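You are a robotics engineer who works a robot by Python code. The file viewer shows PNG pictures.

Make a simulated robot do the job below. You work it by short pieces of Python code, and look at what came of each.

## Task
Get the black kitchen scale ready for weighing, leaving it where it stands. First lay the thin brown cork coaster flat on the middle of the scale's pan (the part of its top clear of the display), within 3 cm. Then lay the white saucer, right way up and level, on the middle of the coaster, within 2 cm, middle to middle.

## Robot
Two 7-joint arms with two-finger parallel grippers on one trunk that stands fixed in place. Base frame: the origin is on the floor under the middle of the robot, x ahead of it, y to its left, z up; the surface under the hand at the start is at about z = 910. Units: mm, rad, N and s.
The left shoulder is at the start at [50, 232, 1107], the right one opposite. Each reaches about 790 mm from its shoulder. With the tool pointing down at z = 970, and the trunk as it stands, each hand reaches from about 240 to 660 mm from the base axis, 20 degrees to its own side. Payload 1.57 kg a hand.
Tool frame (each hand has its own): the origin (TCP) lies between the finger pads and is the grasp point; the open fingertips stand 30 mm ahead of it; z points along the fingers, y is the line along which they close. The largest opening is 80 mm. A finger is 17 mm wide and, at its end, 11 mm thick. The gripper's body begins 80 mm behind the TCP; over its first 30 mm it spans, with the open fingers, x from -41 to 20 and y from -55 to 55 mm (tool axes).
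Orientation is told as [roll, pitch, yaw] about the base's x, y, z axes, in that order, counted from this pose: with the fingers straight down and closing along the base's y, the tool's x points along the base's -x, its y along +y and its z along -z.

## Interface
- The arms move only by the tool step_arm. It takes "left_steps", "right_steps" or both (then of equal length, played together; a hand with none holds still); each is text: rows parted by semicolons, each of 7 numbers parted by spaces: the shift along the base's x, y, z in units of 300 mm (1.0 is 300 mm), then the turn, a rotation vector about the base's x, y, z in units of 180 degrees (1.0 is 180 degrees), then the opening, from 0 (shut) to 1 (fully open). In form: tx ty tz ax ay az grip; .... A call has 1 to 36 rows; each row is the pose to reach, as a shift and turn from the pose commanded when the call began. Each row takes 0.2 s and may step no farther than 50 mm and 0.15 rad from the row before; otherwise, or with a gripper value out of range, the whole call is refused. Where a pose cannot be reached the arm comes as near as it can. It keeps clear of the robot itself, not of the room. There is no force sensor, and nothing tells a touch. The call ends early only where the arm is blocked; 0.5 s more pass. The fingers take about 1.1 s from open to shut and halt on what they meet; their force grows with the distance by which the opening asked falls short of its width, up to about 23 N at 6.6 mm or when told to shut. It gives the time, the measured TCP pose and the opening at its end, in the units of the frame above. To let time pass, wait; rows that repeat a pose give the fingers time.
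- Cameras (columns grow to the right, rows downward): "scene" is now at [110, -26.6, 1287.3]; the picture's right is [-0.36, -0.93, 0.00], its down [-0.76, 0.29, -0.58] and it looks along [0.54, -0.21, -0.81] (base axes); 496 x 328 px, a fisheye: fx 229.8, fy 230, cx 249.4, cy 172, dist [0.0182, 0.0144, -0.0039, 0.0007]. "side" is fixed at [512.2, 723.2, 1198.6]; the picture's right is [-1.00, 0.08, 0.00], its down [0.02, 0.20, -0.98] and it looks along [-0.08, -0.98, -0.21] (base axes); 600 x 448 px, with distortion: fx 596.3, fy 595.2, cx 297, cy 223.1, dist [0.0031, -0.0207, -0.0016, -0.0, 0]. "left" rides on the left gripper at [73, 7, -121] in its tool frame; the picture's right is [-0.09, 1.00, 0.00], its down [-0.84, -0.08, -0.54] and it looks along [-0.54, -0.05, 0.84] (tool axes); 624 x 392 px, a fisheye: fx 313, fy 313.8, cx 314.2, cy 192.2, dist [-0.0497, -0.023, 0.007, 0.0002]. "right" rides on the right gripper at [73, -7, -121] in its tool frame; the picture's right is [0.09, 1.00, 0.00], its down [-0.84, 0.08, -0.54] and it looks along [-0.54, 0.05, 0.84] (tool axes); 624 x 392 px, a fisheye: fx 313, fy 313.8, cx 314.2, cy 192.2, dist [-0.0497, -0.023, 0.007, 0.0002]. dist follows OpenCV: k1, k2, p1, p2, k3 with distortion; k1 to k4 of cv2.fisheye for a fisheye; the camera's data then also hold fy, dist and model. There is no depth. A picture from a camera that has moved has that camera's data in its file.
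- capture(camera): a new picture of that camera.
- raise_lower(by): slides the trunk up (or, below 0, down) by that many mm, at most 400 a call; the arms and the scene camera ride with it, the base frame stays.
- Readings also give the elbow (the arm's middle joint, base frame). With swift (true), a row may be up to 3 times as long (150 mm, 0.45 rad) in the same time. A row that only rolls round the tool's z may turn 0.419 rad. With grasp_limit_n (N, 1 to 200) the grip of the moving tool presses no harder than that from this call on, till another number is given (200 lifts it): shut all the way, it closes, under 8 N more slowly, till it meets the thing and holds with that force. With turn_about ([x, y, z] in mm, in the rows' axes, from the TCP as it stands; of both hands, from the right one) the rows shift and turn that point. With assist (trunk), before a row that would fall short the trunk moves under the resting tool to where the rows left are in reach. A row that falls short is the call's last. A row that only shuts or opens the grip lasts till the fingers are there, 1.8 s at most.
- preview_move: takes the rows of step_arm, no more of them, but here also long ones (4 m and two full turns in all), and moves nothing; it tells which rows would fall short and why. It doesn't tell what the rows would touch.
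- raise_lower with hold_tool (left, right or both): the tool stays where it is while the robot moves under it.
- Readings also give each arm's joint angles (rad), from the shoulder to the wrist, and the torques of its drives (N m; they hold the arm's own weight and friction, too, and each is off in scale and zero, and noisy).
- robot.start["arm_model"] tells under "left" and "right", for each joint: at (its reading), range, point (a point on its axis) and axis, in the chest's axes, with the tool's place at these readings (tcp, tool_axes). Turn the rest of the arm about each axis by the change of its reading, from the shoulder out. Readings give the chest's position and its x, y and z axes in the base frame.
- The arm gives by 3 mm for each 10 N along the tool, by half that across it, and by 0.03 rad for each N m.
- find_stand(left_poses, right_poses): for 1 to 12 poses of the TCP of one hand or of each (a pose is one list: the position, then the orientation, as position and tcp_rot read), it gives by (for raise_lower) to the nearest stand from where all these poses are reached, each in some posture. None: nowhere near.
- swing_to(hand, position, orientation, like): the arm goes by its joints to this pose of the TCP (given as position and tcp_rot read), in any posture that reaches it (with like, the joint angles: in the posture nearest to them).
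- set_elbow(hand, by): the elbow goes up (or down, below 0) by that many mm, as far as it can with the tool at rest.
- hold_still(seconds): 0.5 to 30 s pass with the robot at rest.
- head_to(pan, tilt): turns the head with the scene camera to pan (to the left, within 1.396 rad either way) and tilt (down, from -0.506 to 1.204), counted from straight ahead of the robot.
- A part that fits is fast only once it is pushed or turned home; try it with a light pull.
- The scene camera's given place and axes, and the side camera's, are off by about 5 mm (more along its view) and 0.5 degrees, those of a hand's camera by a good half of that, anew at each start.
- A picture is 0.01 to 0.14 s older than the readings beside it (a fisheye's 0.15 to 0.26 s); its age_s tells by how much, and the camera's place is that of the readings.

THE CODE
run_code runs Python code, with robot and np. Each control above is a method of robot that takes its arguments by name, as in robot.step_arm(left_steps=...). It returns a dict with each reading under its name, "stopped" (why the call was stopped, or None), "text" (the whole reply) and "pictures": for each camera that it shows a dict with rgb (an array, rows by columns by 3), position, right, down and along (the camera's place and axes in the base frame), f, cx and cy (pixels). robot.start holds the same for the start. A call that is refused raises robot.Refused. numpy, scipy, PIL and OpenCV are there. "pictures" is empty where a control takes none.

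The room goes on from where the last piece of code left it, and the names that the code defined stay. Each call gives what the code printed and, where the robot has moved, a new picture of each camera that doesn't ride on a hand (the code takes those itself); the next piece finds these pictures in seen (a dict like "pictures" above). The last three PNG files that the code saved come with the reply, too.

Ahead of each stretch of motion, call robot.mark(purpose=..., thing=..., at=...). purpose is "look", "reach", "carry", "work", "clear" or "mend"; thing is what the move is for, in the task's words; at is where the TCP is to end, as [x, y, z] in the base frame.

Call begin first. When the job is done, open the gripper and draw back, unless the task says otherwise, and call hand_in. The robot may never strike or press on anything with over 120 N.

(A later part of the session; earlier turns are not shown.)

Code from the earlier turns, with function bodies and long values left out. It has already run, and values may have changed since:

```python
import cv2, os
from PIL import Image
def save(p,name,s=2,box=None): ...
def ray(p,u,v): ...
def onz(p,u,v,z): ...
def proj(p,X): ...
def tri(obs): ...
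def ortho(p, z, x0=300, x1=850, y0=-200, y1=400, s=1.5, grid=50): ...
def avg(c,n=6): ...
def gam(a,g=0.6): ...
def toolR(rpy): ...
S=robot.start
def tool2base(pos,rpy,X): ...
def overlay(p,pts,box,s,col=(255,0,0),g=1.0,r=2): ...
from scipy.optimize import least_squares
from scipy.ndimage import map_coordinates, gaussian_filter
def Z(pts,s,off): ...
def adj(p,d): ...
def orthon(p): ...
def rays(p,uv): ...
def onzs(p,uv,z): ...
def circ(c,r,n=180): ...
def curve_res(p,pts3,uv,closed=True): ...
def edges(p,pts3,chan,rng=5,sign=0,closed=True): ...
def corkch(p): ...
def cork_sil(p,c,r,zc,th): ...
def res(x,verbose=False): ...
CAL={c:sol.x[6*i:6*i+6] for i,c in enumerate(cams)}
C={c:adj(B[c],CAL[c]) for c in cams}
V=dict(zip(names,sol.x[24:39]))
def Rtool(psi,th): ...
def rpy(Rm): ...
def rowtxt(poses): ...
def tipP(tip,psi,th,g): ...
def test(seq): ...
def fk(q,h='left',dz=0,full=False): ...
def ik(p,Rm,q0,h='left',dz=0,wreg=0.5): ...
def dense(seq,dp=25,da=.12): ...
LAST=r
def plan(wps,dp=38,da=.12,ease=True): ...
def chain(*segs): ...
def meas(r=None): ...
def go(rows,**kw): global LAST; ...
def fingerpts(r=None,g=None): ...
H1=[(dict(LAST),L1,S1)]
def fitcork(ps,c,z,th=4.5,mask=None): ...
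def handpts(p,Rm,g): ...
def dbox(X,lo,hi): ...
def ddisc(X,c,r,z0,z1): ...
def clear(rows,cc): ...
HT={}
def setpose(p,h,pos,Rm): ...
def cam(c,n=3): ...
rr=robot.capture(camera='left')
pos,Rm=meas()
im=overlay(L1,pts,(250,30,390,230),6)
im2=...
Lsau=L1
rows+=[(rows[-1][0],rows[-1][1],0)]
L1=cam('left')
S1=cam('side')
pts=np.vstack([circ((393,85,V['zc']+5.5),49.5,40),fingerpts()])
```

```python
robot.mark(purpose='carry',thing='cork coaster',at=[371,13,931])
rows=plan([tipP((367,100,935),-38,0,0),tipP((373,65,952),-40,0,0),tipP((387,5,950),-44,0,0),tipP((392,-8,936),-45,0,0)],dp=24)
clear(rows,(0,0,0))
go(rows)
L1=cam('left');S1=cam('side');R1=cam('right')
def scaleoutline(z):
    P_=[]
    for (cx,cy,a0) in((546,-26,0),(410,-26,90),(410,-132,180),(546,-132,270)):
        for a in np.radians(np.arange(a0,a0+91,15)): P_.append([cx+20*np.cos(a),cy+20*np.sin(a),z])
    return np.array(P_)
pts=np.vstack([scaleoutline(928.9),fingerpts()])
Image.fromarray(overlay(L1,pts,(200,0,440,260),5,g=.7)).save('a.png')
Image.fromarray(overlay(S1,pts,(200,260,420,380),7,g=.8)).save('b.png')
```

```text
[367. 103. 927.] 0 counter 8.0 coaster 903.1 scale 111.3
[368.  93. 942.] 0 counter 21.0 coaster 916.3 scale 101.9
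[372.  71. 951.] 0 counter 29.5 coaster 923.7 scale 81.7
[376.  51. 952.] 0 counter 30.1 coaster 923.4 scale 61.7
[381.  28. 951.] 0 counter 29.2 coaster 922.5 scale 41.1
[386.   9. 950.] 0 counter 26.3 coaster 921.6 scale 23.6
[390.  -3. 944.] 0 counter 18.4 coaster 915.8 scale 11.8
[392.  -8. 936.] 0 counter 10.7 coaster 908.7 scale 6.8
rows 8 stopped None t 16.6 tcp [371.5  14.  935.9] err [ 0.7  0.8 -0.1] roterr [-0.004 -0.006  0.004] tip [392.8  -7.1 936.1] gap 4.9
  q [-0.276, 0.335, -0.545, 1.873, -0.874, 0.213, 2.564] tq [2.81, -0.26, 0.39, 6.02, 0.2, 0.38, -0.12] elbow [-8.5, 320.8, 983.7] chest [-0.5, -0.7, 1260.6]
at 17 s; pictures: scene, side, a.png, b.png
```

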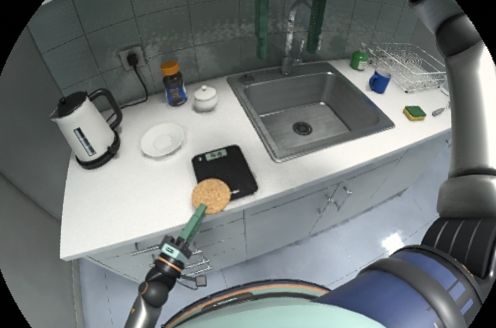

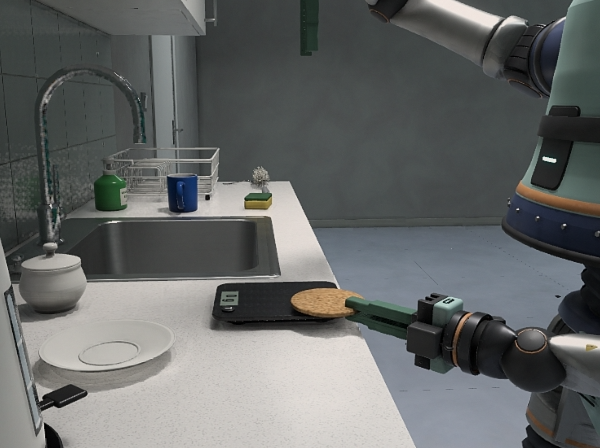

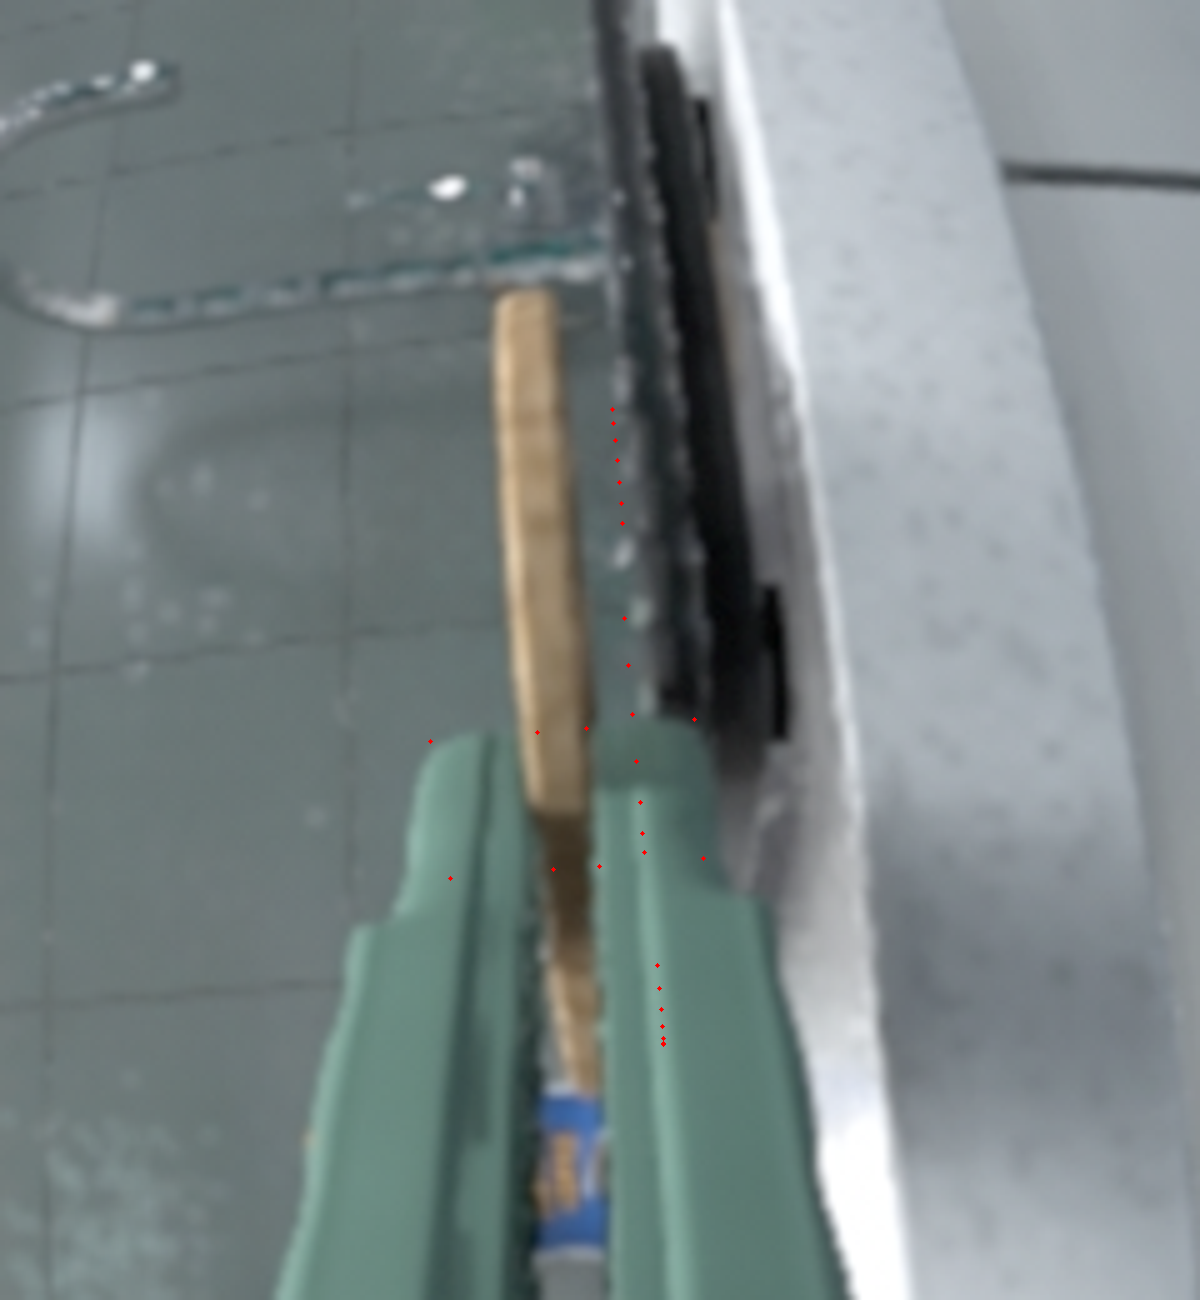

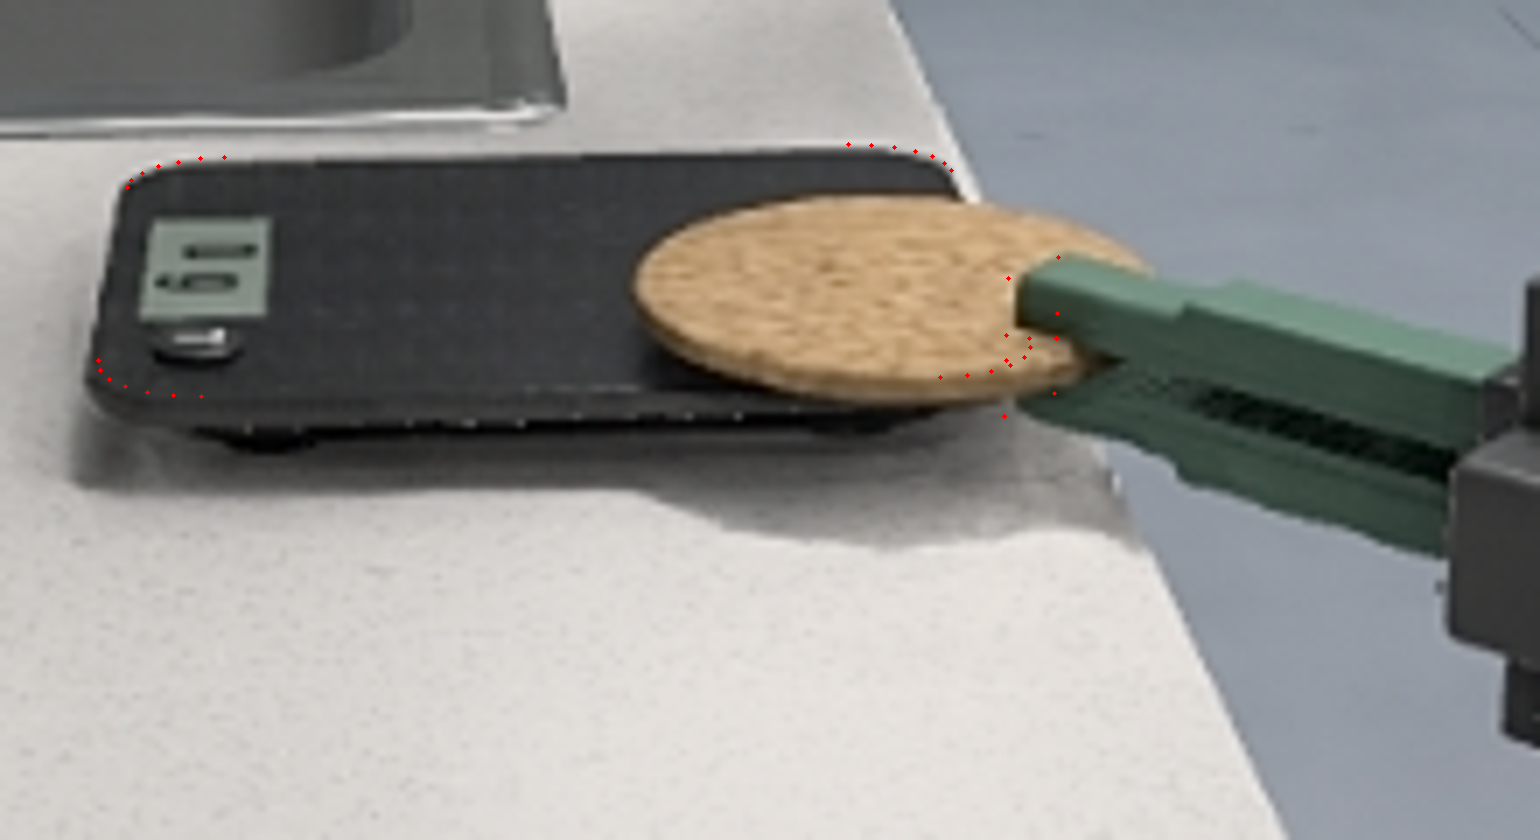

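```python
rows=plan([tipP((392,-8,931.4),-45,0,0)],dp=6)
rows+=[(rows[-1][0],rows[-1][1],14)]
go(rows)
print('gap',LAST['left_finger_gap'])
if LAST['left_finger_gap']>11:
    robot.mark(purpose='reach',thing='cork coaster',at=[358,28,958])
    rows=chain(([tipP((375,9,931.6),-45,0,14)],dict(dp=14)),([tipP((374,10,941),-45.5,8,14),tipP((378,6.5,947.5),-46,20,14)],dict(dp=14,da=.11)))
    go(rows)
L1=cam('left');S1=cam('side');R1=cam('right');N1=cam('scene')
cc=fitcork([S1,R1,N1],(415,-31),928.7,5);print(cc)
pts=np.vstack([scaleoutline(928.7),fingerpts()])
Image.fromarray(overlay(L1,pts,(230,20,470,260),5,g=.7)).save('a.png')
Image.fromarray(overlay(S1,pts,(200,260,420,380),7,g=.8)).save('b.png')
```

```text
rows 4 stopped None t 17.7 tcp [370.4  13.6 931. ] err [-0.4  0.4 -0.4] roterr [-0.002 -0.007  0.001] tip [391.6  -7.6 931.2] gap 13.8
  q [-0.283, 0.321, -0.532, 1.854, -0.869, 0.236, 2.548] tq [1.83, -0.29, 0.63, 5.85, 0.17, 0.52, -0.18] elbow [-10.0, 315.7, 983.3] chest [-0.6, -0.7, 1260.6]
gap 13.8
rows 9 stopped None t 19.9 tcp [358.6  26.3 956.8] err [ 0.2 -0.5 -1. ] roterr [-0.003 -0.002  0.   ] tip [378.2   6.  946.6] gap 13.8
  q [0.227, 0.796, -1.117, 2.213, -0.305, -0.511, 2.48] tq [4.8, 1.13, 3.09, 5.04, -0.28, 0.5, -0.18] elbow [108.8, 428.5, 1047.8] chest [-0.6, -0.7, 1260.4]
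[array([414.6, -33.2]), array([417.1, -30. ]), array([419.1, -32.1])]
at 20 s; pictures: scene, side, a.png, b.png
```

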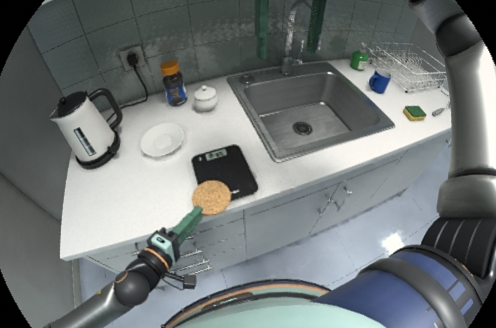

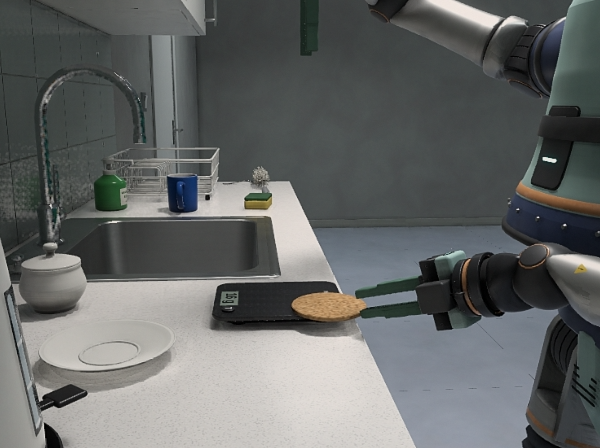

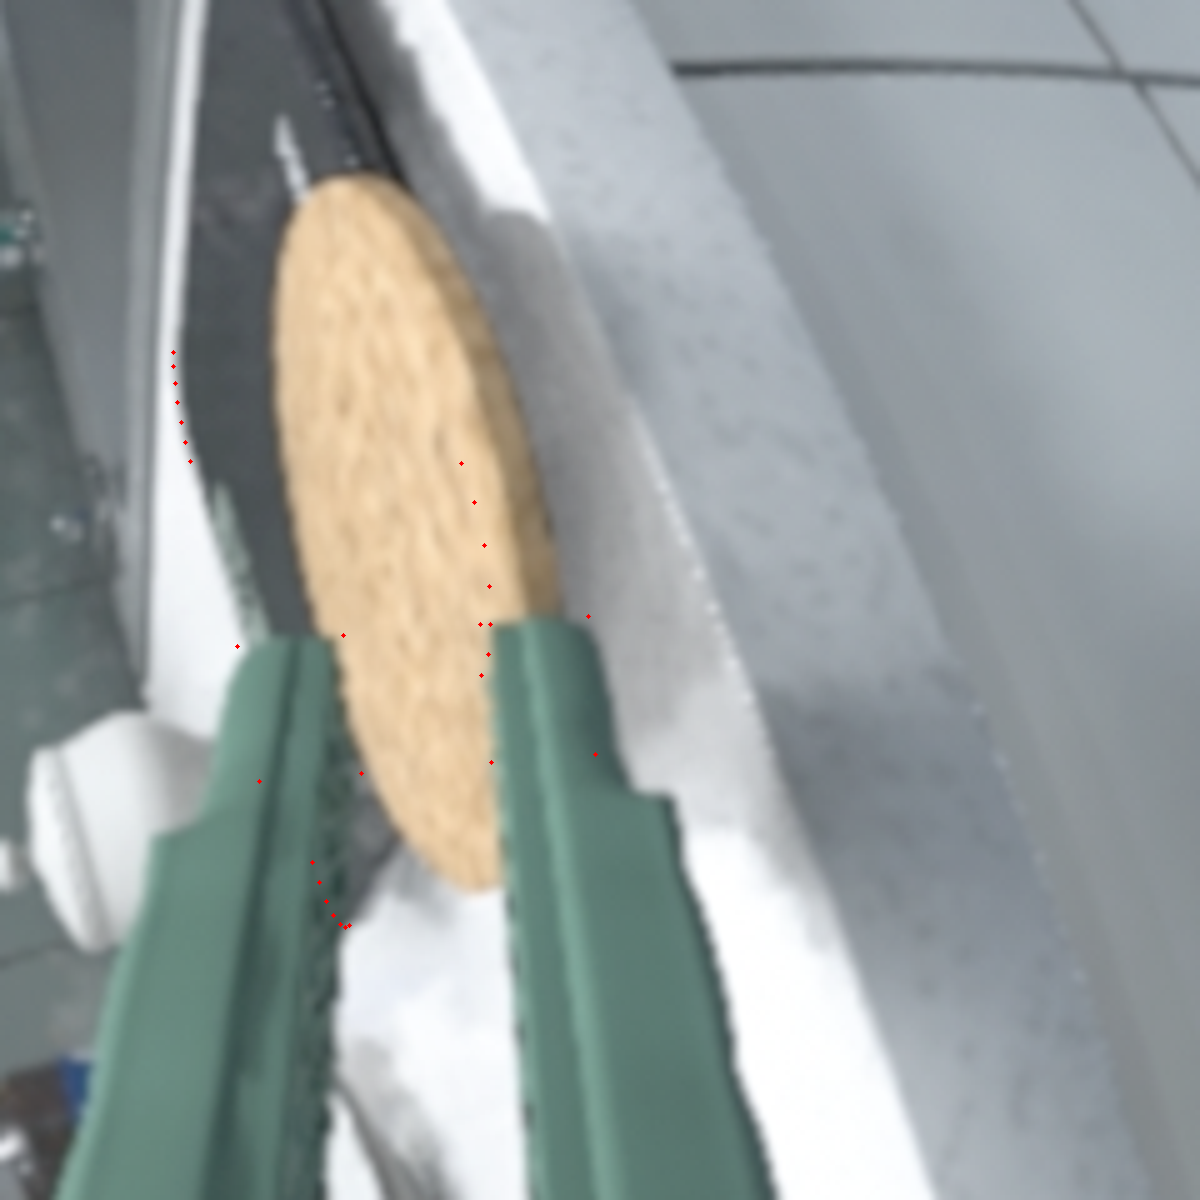

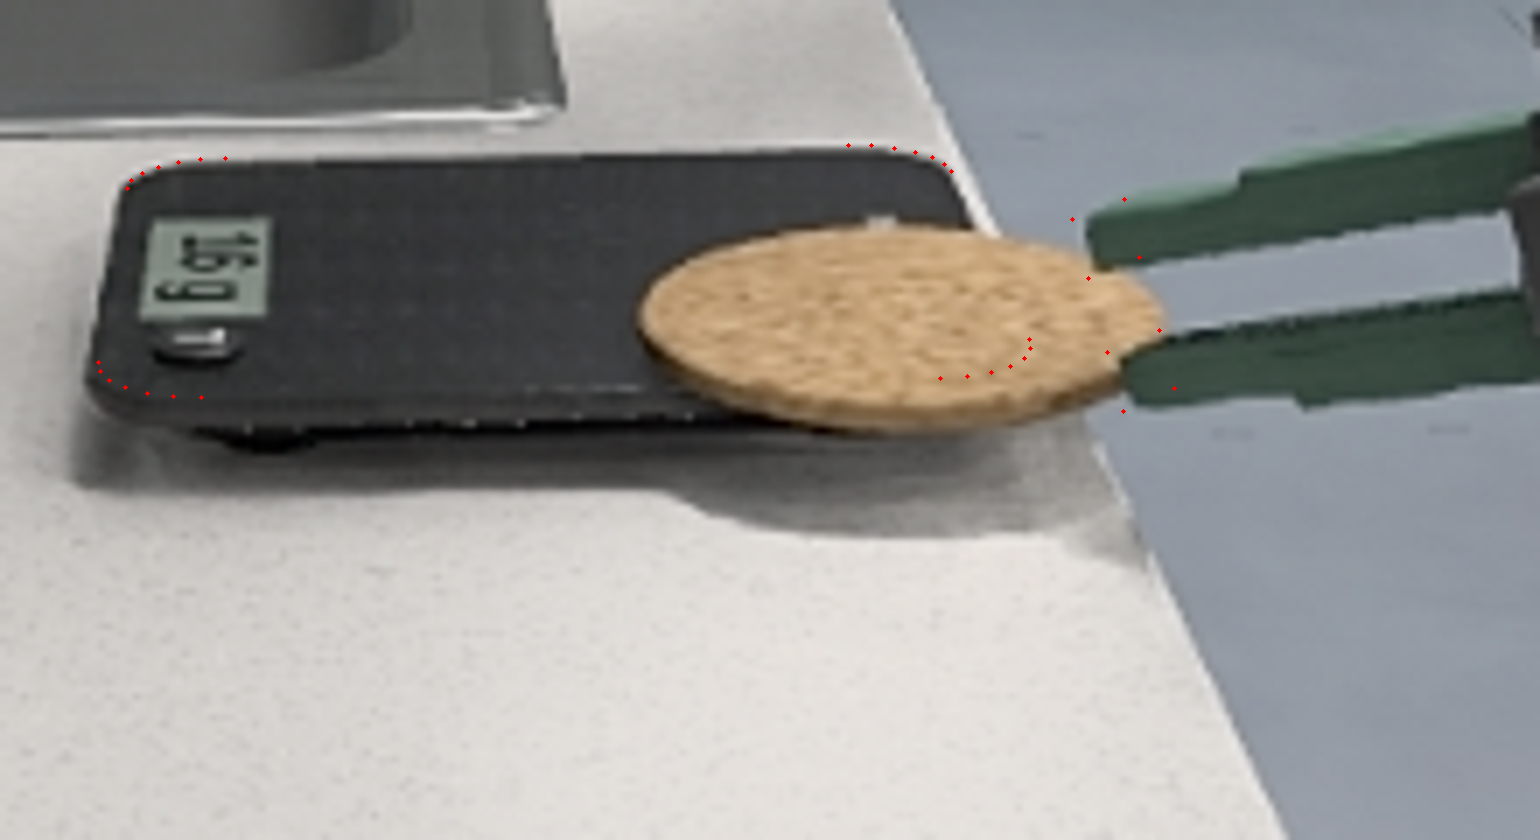

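```python
def corkchan(p):
    a=np.asarray(p['rgb']).astype(float);return gaussian_filter((a[...,0]-a[...,2])/(a.sum(2)+60),0.6)
x=np.array([415.5,-31,928.7])
for it in range(3):
    sil=cork_sil(L1,x[:2],49.5,x[2],5)[::2];uv=proj(L1,sil)
    e=edges(L1,sil,corkchan(L1),3);keep=~((uv[:,1]>140)&((uv[:,0]>324)|(uv[:,0]<306)))
    e=e[keep]
    s=least_squares(lambda x:curve_res(L1,cork_sil(L1,x[:2],49.5,x[2],5),e),x,loss='cauchy',f_scale=.4);x=s.x
print(x,np.std(s.fun),np.sqrt(np.diag(np.linalg.inv(s.jac.T@s.jac)))*.4)
print(fingerpts().round(1))
Image.fromarray(overlay(L1,np.vstack([circ((x[0],x[1],x[2]+5),49.5,60),circ(x,49.5,60)]),(250,40,400,220),6,g=.8)).save('a.png')
```

```text
[414.99930155 -30.78471816 929.23470586] 0.8664089242244671 [0.4903013  0.25076773 0.21749593]
[[385.6   9.9 953.1]
 [388.2   7.2 963.5]
 [382.3  13.2 940.1]
 [379.7  15.9 929.8]
 [374.1  -1.2 953.1]
 [376.7  -3.9 963.5]
 [370.8   2.1 940.1]
 [368.2   4.8 929.8]]
at 20 s; pictures: a.png
```

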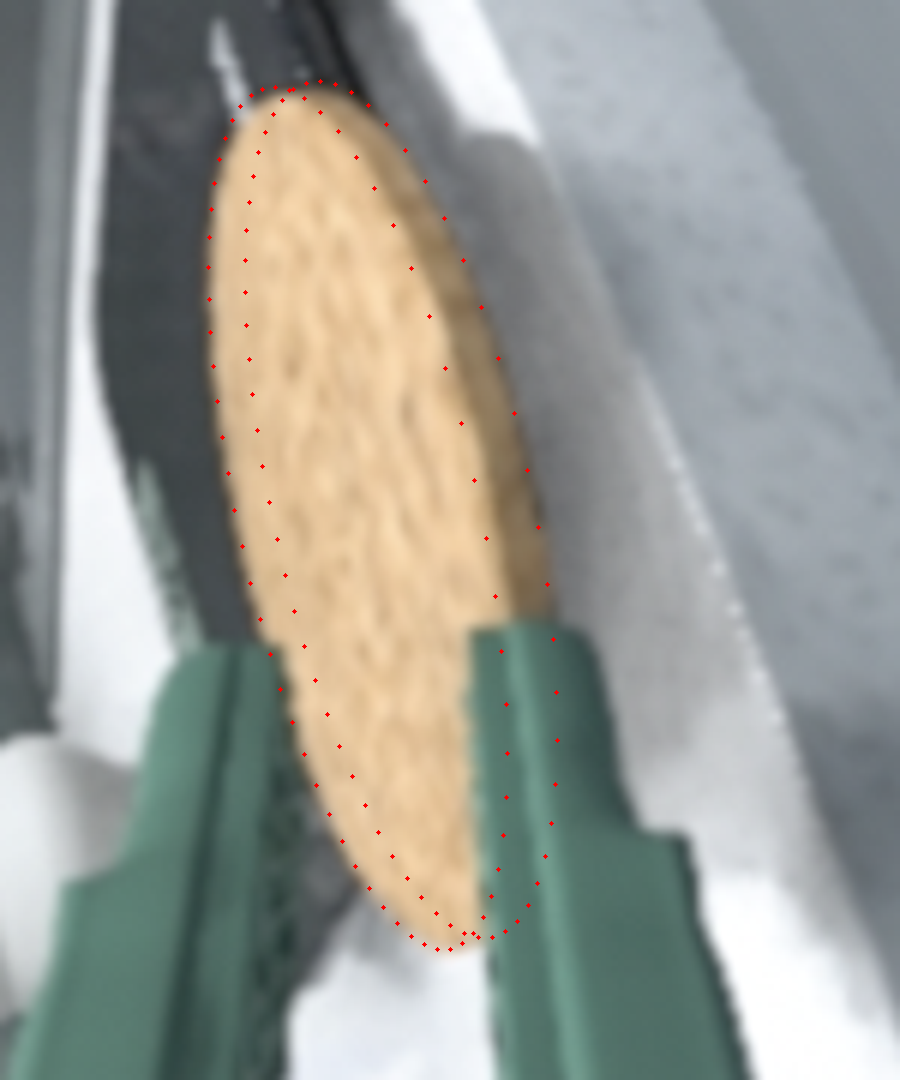

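```python
robot.mark(purpose='work',thing='cork coaster',at=[411,-27,959])
rows=plan([tipP((382,2.5,948.9),-46,20,14),tipP((430.3,-47,948.9),-46,20,14)],dp=11)
go(rows)
L1=cam('left');S1=cam('side');R1=cam('right');N1=cam('scene')
cc=fitcork([S1,R1,N1],(461,-79),928.9,5);print(cc)
pts=np.vstack([scaleoutline(928.9),circ((461,-79,934),49.5,40)])
Image.fromarray(overlay(R1,pts,(320,40,520,200),6,g=.7)).save('a.png')
Image.fromarray(overlay(S1,pts,(200,240,420,360),7,g=.8)).save('b.png')
```

```text
rows 9 stopped None t 22.0 tcp [412.5 -27.6 957.6] err [ 1.8 -0.9 -1.6] roterr [-0.003 -0.004  0.002] tip [432.2 -47.9 947.5] gap 13.8
  q [0.417, 0.578, -1.173, 2.018, -0.157, -0.565, 2.393] tq [6.79, -0.23, 2.99, 4.6, -0.23, 0.51, -0.18] elbow [160.4, 376.2, 1027.7] chest [-0.6, -0.7, 1260.4]
[array([464. , -81.4]), array([463.2, -75.2]), array([464.2, -78.2])]
at 22 s; pictures: scene, side, a.png, b.png
```

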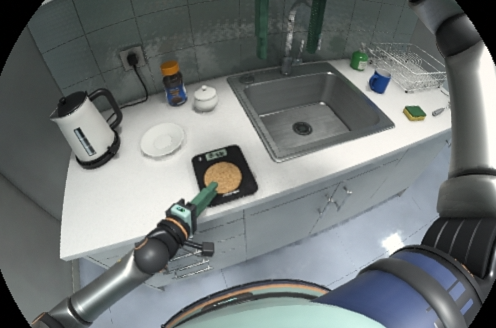

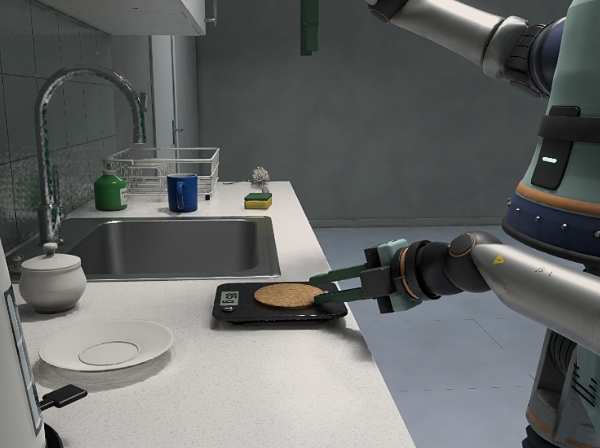

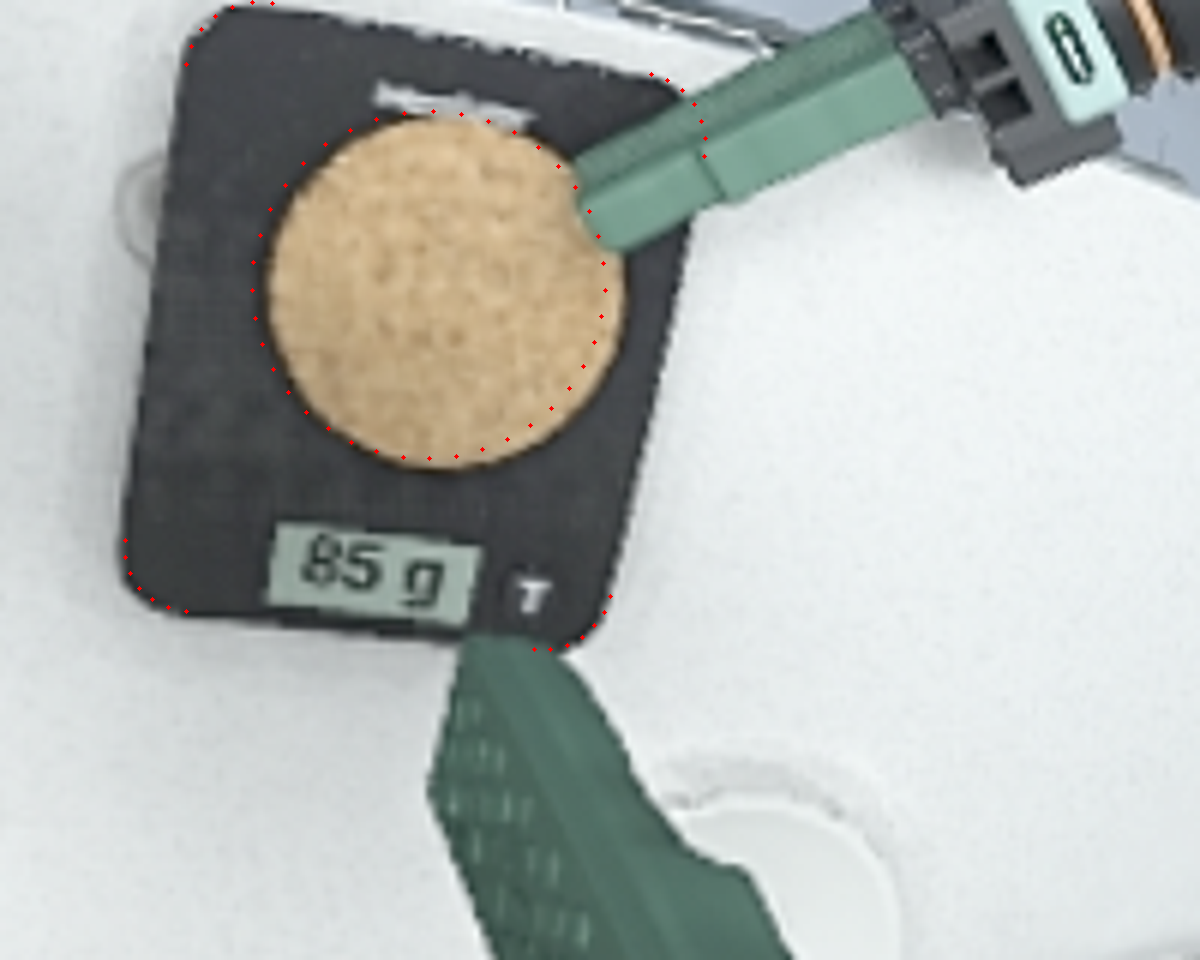

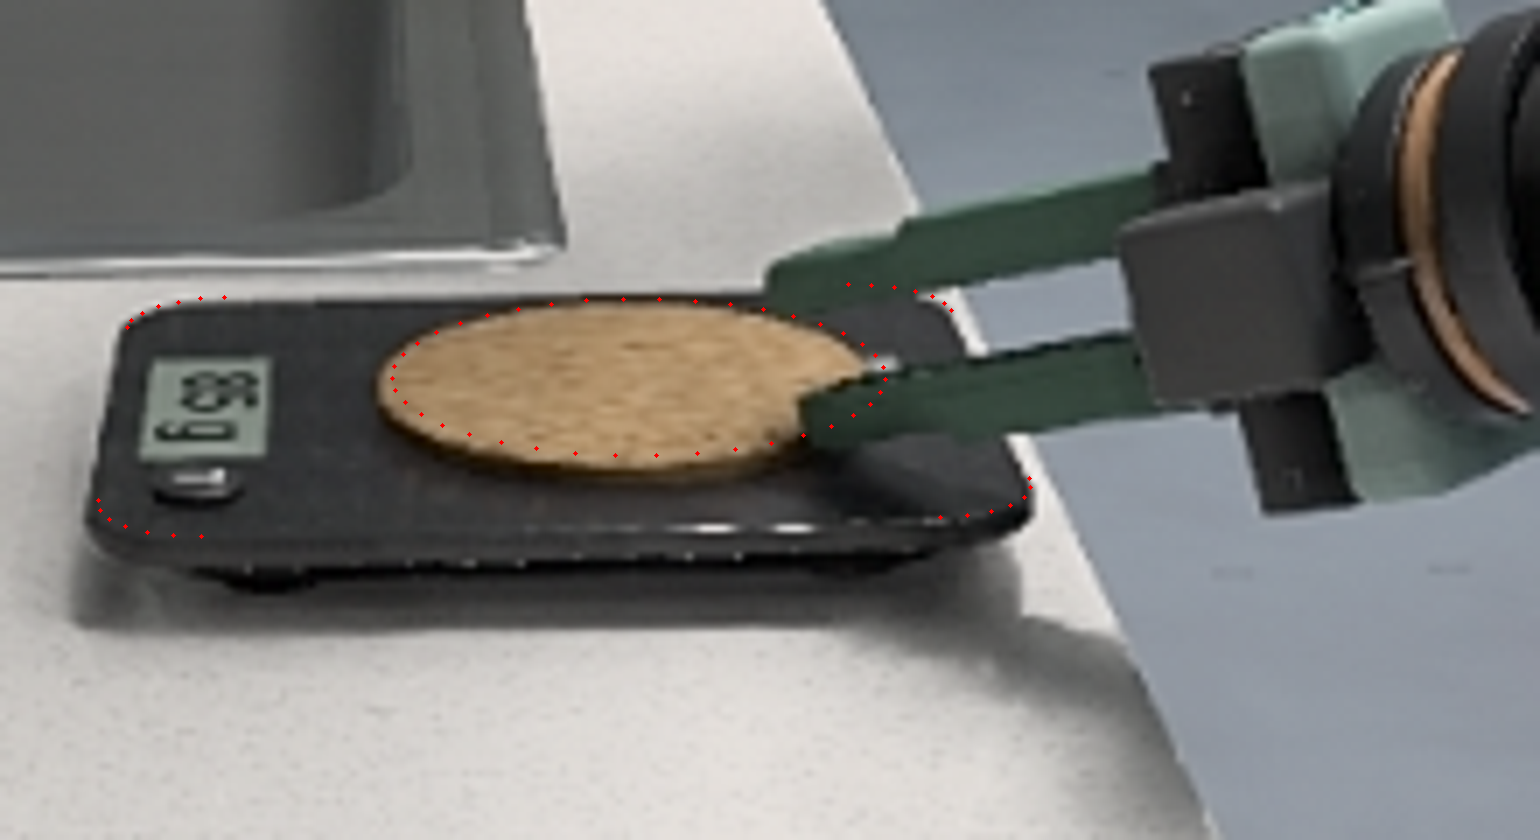

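```python
sc=(V['sx'],V['sy'])
pts=np.vstack([circ((*sc,930.3),73.4,90),circ((*sc,910.8),35,60)])
a=overlay(Lsau,None,(295,165,345,235),14,g=1);b=overlay(Lsau,pts,(295,165,345,235),14,g=1)
Image.fromarray(np.hstack([a,b])).save('a.png')
Image.fromarray(overlay(L1,np.vstack([pts]),(0,0,624,392),2.4)).save('b.png')
```

```text
at 22 s; pictures: a.png, b.png
```

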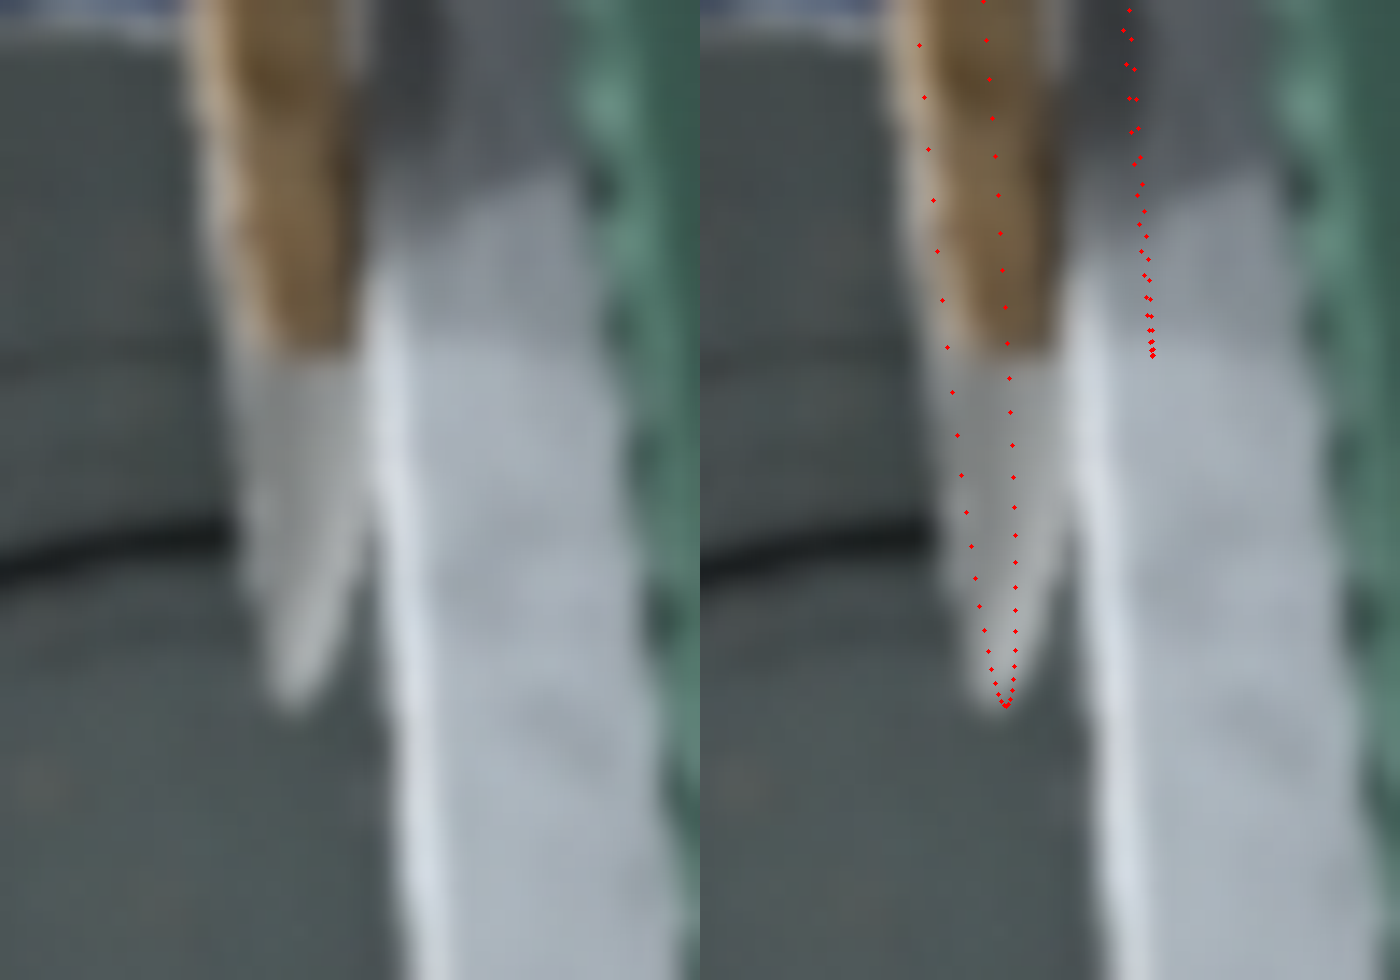

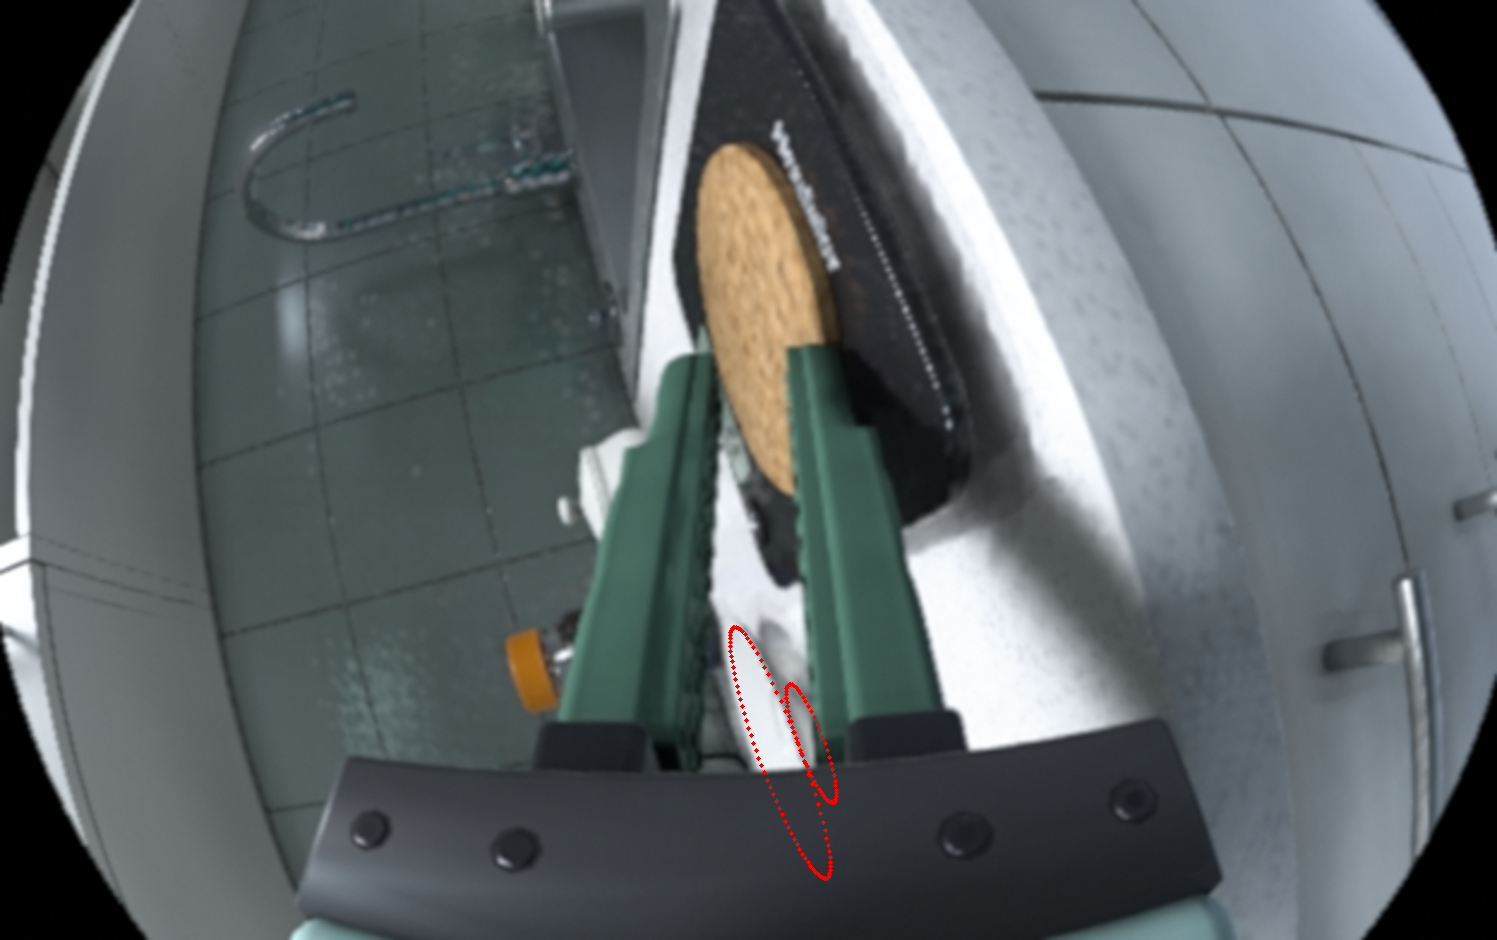

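```python
def sideview(p,c,w0=-85,w1=85,z0=900,z1=945,s=9):
    v=np.array([c[0],c[1]])-p['position'][:2];v/=np.linalg.norm(v);n=np.array([-v[1],v[0]])
    ws=np.arange(w1,w0,-1/s);zs=np.arange(z1,z0,-1/s);W,Zz=np.meshgrid(ws,zs)
    X=np.stack([c[0]+W.ravel()*n[0],c[1]+W.ravel()*n[1],Zz.ravel()],1);uv=proj(p,X).astype(np.float32)
    im=cv2.remap(np.ascontiguousarray(p['rgb']),uv[:,0].reshape(W.shape),uv[:,1].reshape(W.shape),cv2.INTER_CUBIC);ov=im.copy()
    for w in range(int(np.ceil(w0/10)*10),w1,10):
        x=int((w1-w)*s);cv2.line(ov,(x,0),(x,im.shape[0]),(255,0,0),1);cv2.putText(im,str(w),(x+2,12),0,.45,(255,255,0),1);cv2.putText(ov,str(w),(x+2,12),0,.45,(255,255,0),1)
    for z in range(z0,z1,5):
        y=int((z1-z)*s);cv2.line(ov,(0,y),(im.shape[1],y),(255,0,0),1);cv2.putText(im,str(z),(2,y-2),0,.45,(255,255,0),1);cv2.putText(ov,str(z),(2,y-2),0,.45,(255,255,0),1)
    return cv2.addWeighted(im,.65,ov,.35,0)
Image.fromarray(sideview(Lsau,sc,10,85,905,945,18)).save('a.png')
```

```text
at 22 s; pictures: a.png
```

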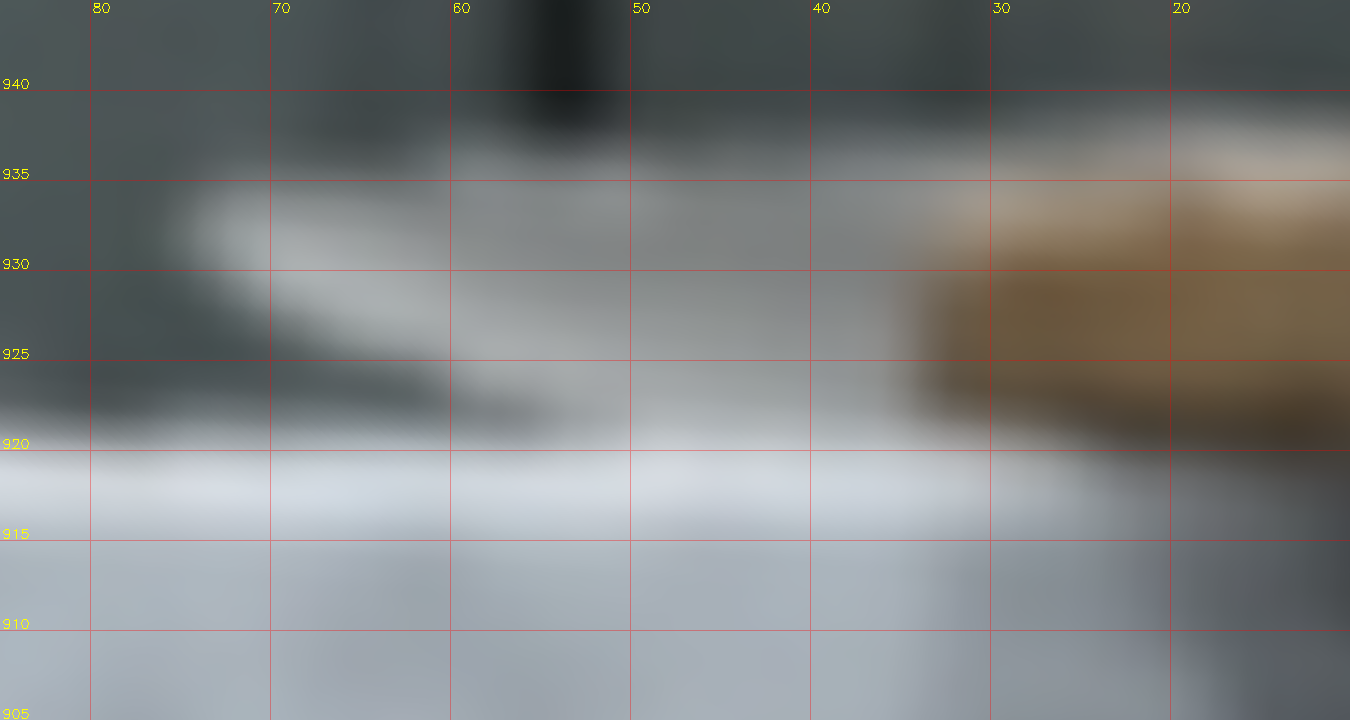

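```python
robot.mark(purpose='reach',thing='white saucer',at=[618,131,941])
rows=plan([tipP((426,-40,966),-46,21,14),tipP((470,25,985),-45,23,14),tipP((575,118,965),-45,25,14),tipP((618,131,933),-45,25,14)],dp=36)
clear(rows,(464,-75.5,929))
print([round(float(ddisc(handpts(*r_),sc,73.4,911,931).min()),1) for r_ in rows])
go(rows)
L1=cam('left',5);S1=cam('side');R1=cam('right');N1=cam('scene')
print(fitcork([S1,R1,N1],(464,-76),928.9,5))
pts=np.vstack([circ((*sc,930.5),73.4,60),circ((*sc,917.8),32.3,30),fingerpts()])
Image.fromarray(overlay(L1,pts,(220,0,440,260),5,g=1.3)).save('a.png')
Image.fromarray(overlay(S1,pts,(30,290,260,410),7,g=.9)).save('b.png')
```

```text
[426. -40. 966.] 14 counter 38.1 coaster 17.8 scale 19.9
[437. -16. 978.] 14 counter 50.6 coaster 34.1 scale 32.4
[461.  15. 985.] 14 counter 57.1 coaster 53.3 scale 43.6
[484.  41. 984.] 14 counter 57.0 coaster 74.6 scale 60.2
[508.  67. 981.] 14 counter 54.0 coaster 101.1 scale 80.7
[534.  92. 976.] 14 counter 48.9 coaster 129.6 scale 101.5
[561. 111. 969.] 14 counter 42.1 coaster 156.2 scale 118.0
[587. 123. 959.] 14 counter 31.8 coaster 177.5 scale 130.8
[607. 129. 943.] 14 counter 15.6 coaster 188.3 scale 139.1
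[618. 131. 933.] 14 counter 5.9 coaster 186.7 scale 143.6
[197.2, 180.5, 151.7, 126.6, 101.9, 78.8, 58.4, 38.9, 21.6, 12.5]
rows 10 stopped None t 24.6 tcp [599.1 149.7 947.3] err [ 0.3 -0.5  1.6] roterr [ 0.002  0.002 -0.003] tip [618.2 130.4 934.5] gap 14.5
  q [1.281, 0.75, -1.909, 1.358, 0.773, 0.161, 2.197] tq [11.46, 0.81, 5.2, 0.8, 0.06, 0.62, -0.18] elbow [266.8, 420.2, 1189.7] chest [-0.6, -0.7, 1261.0]
[array([463.3, -68.6]), array([463.9, -76.7]), array([465.3, -79.4])]
at 25 s; pictures: scene, side, a.png, b.png
```

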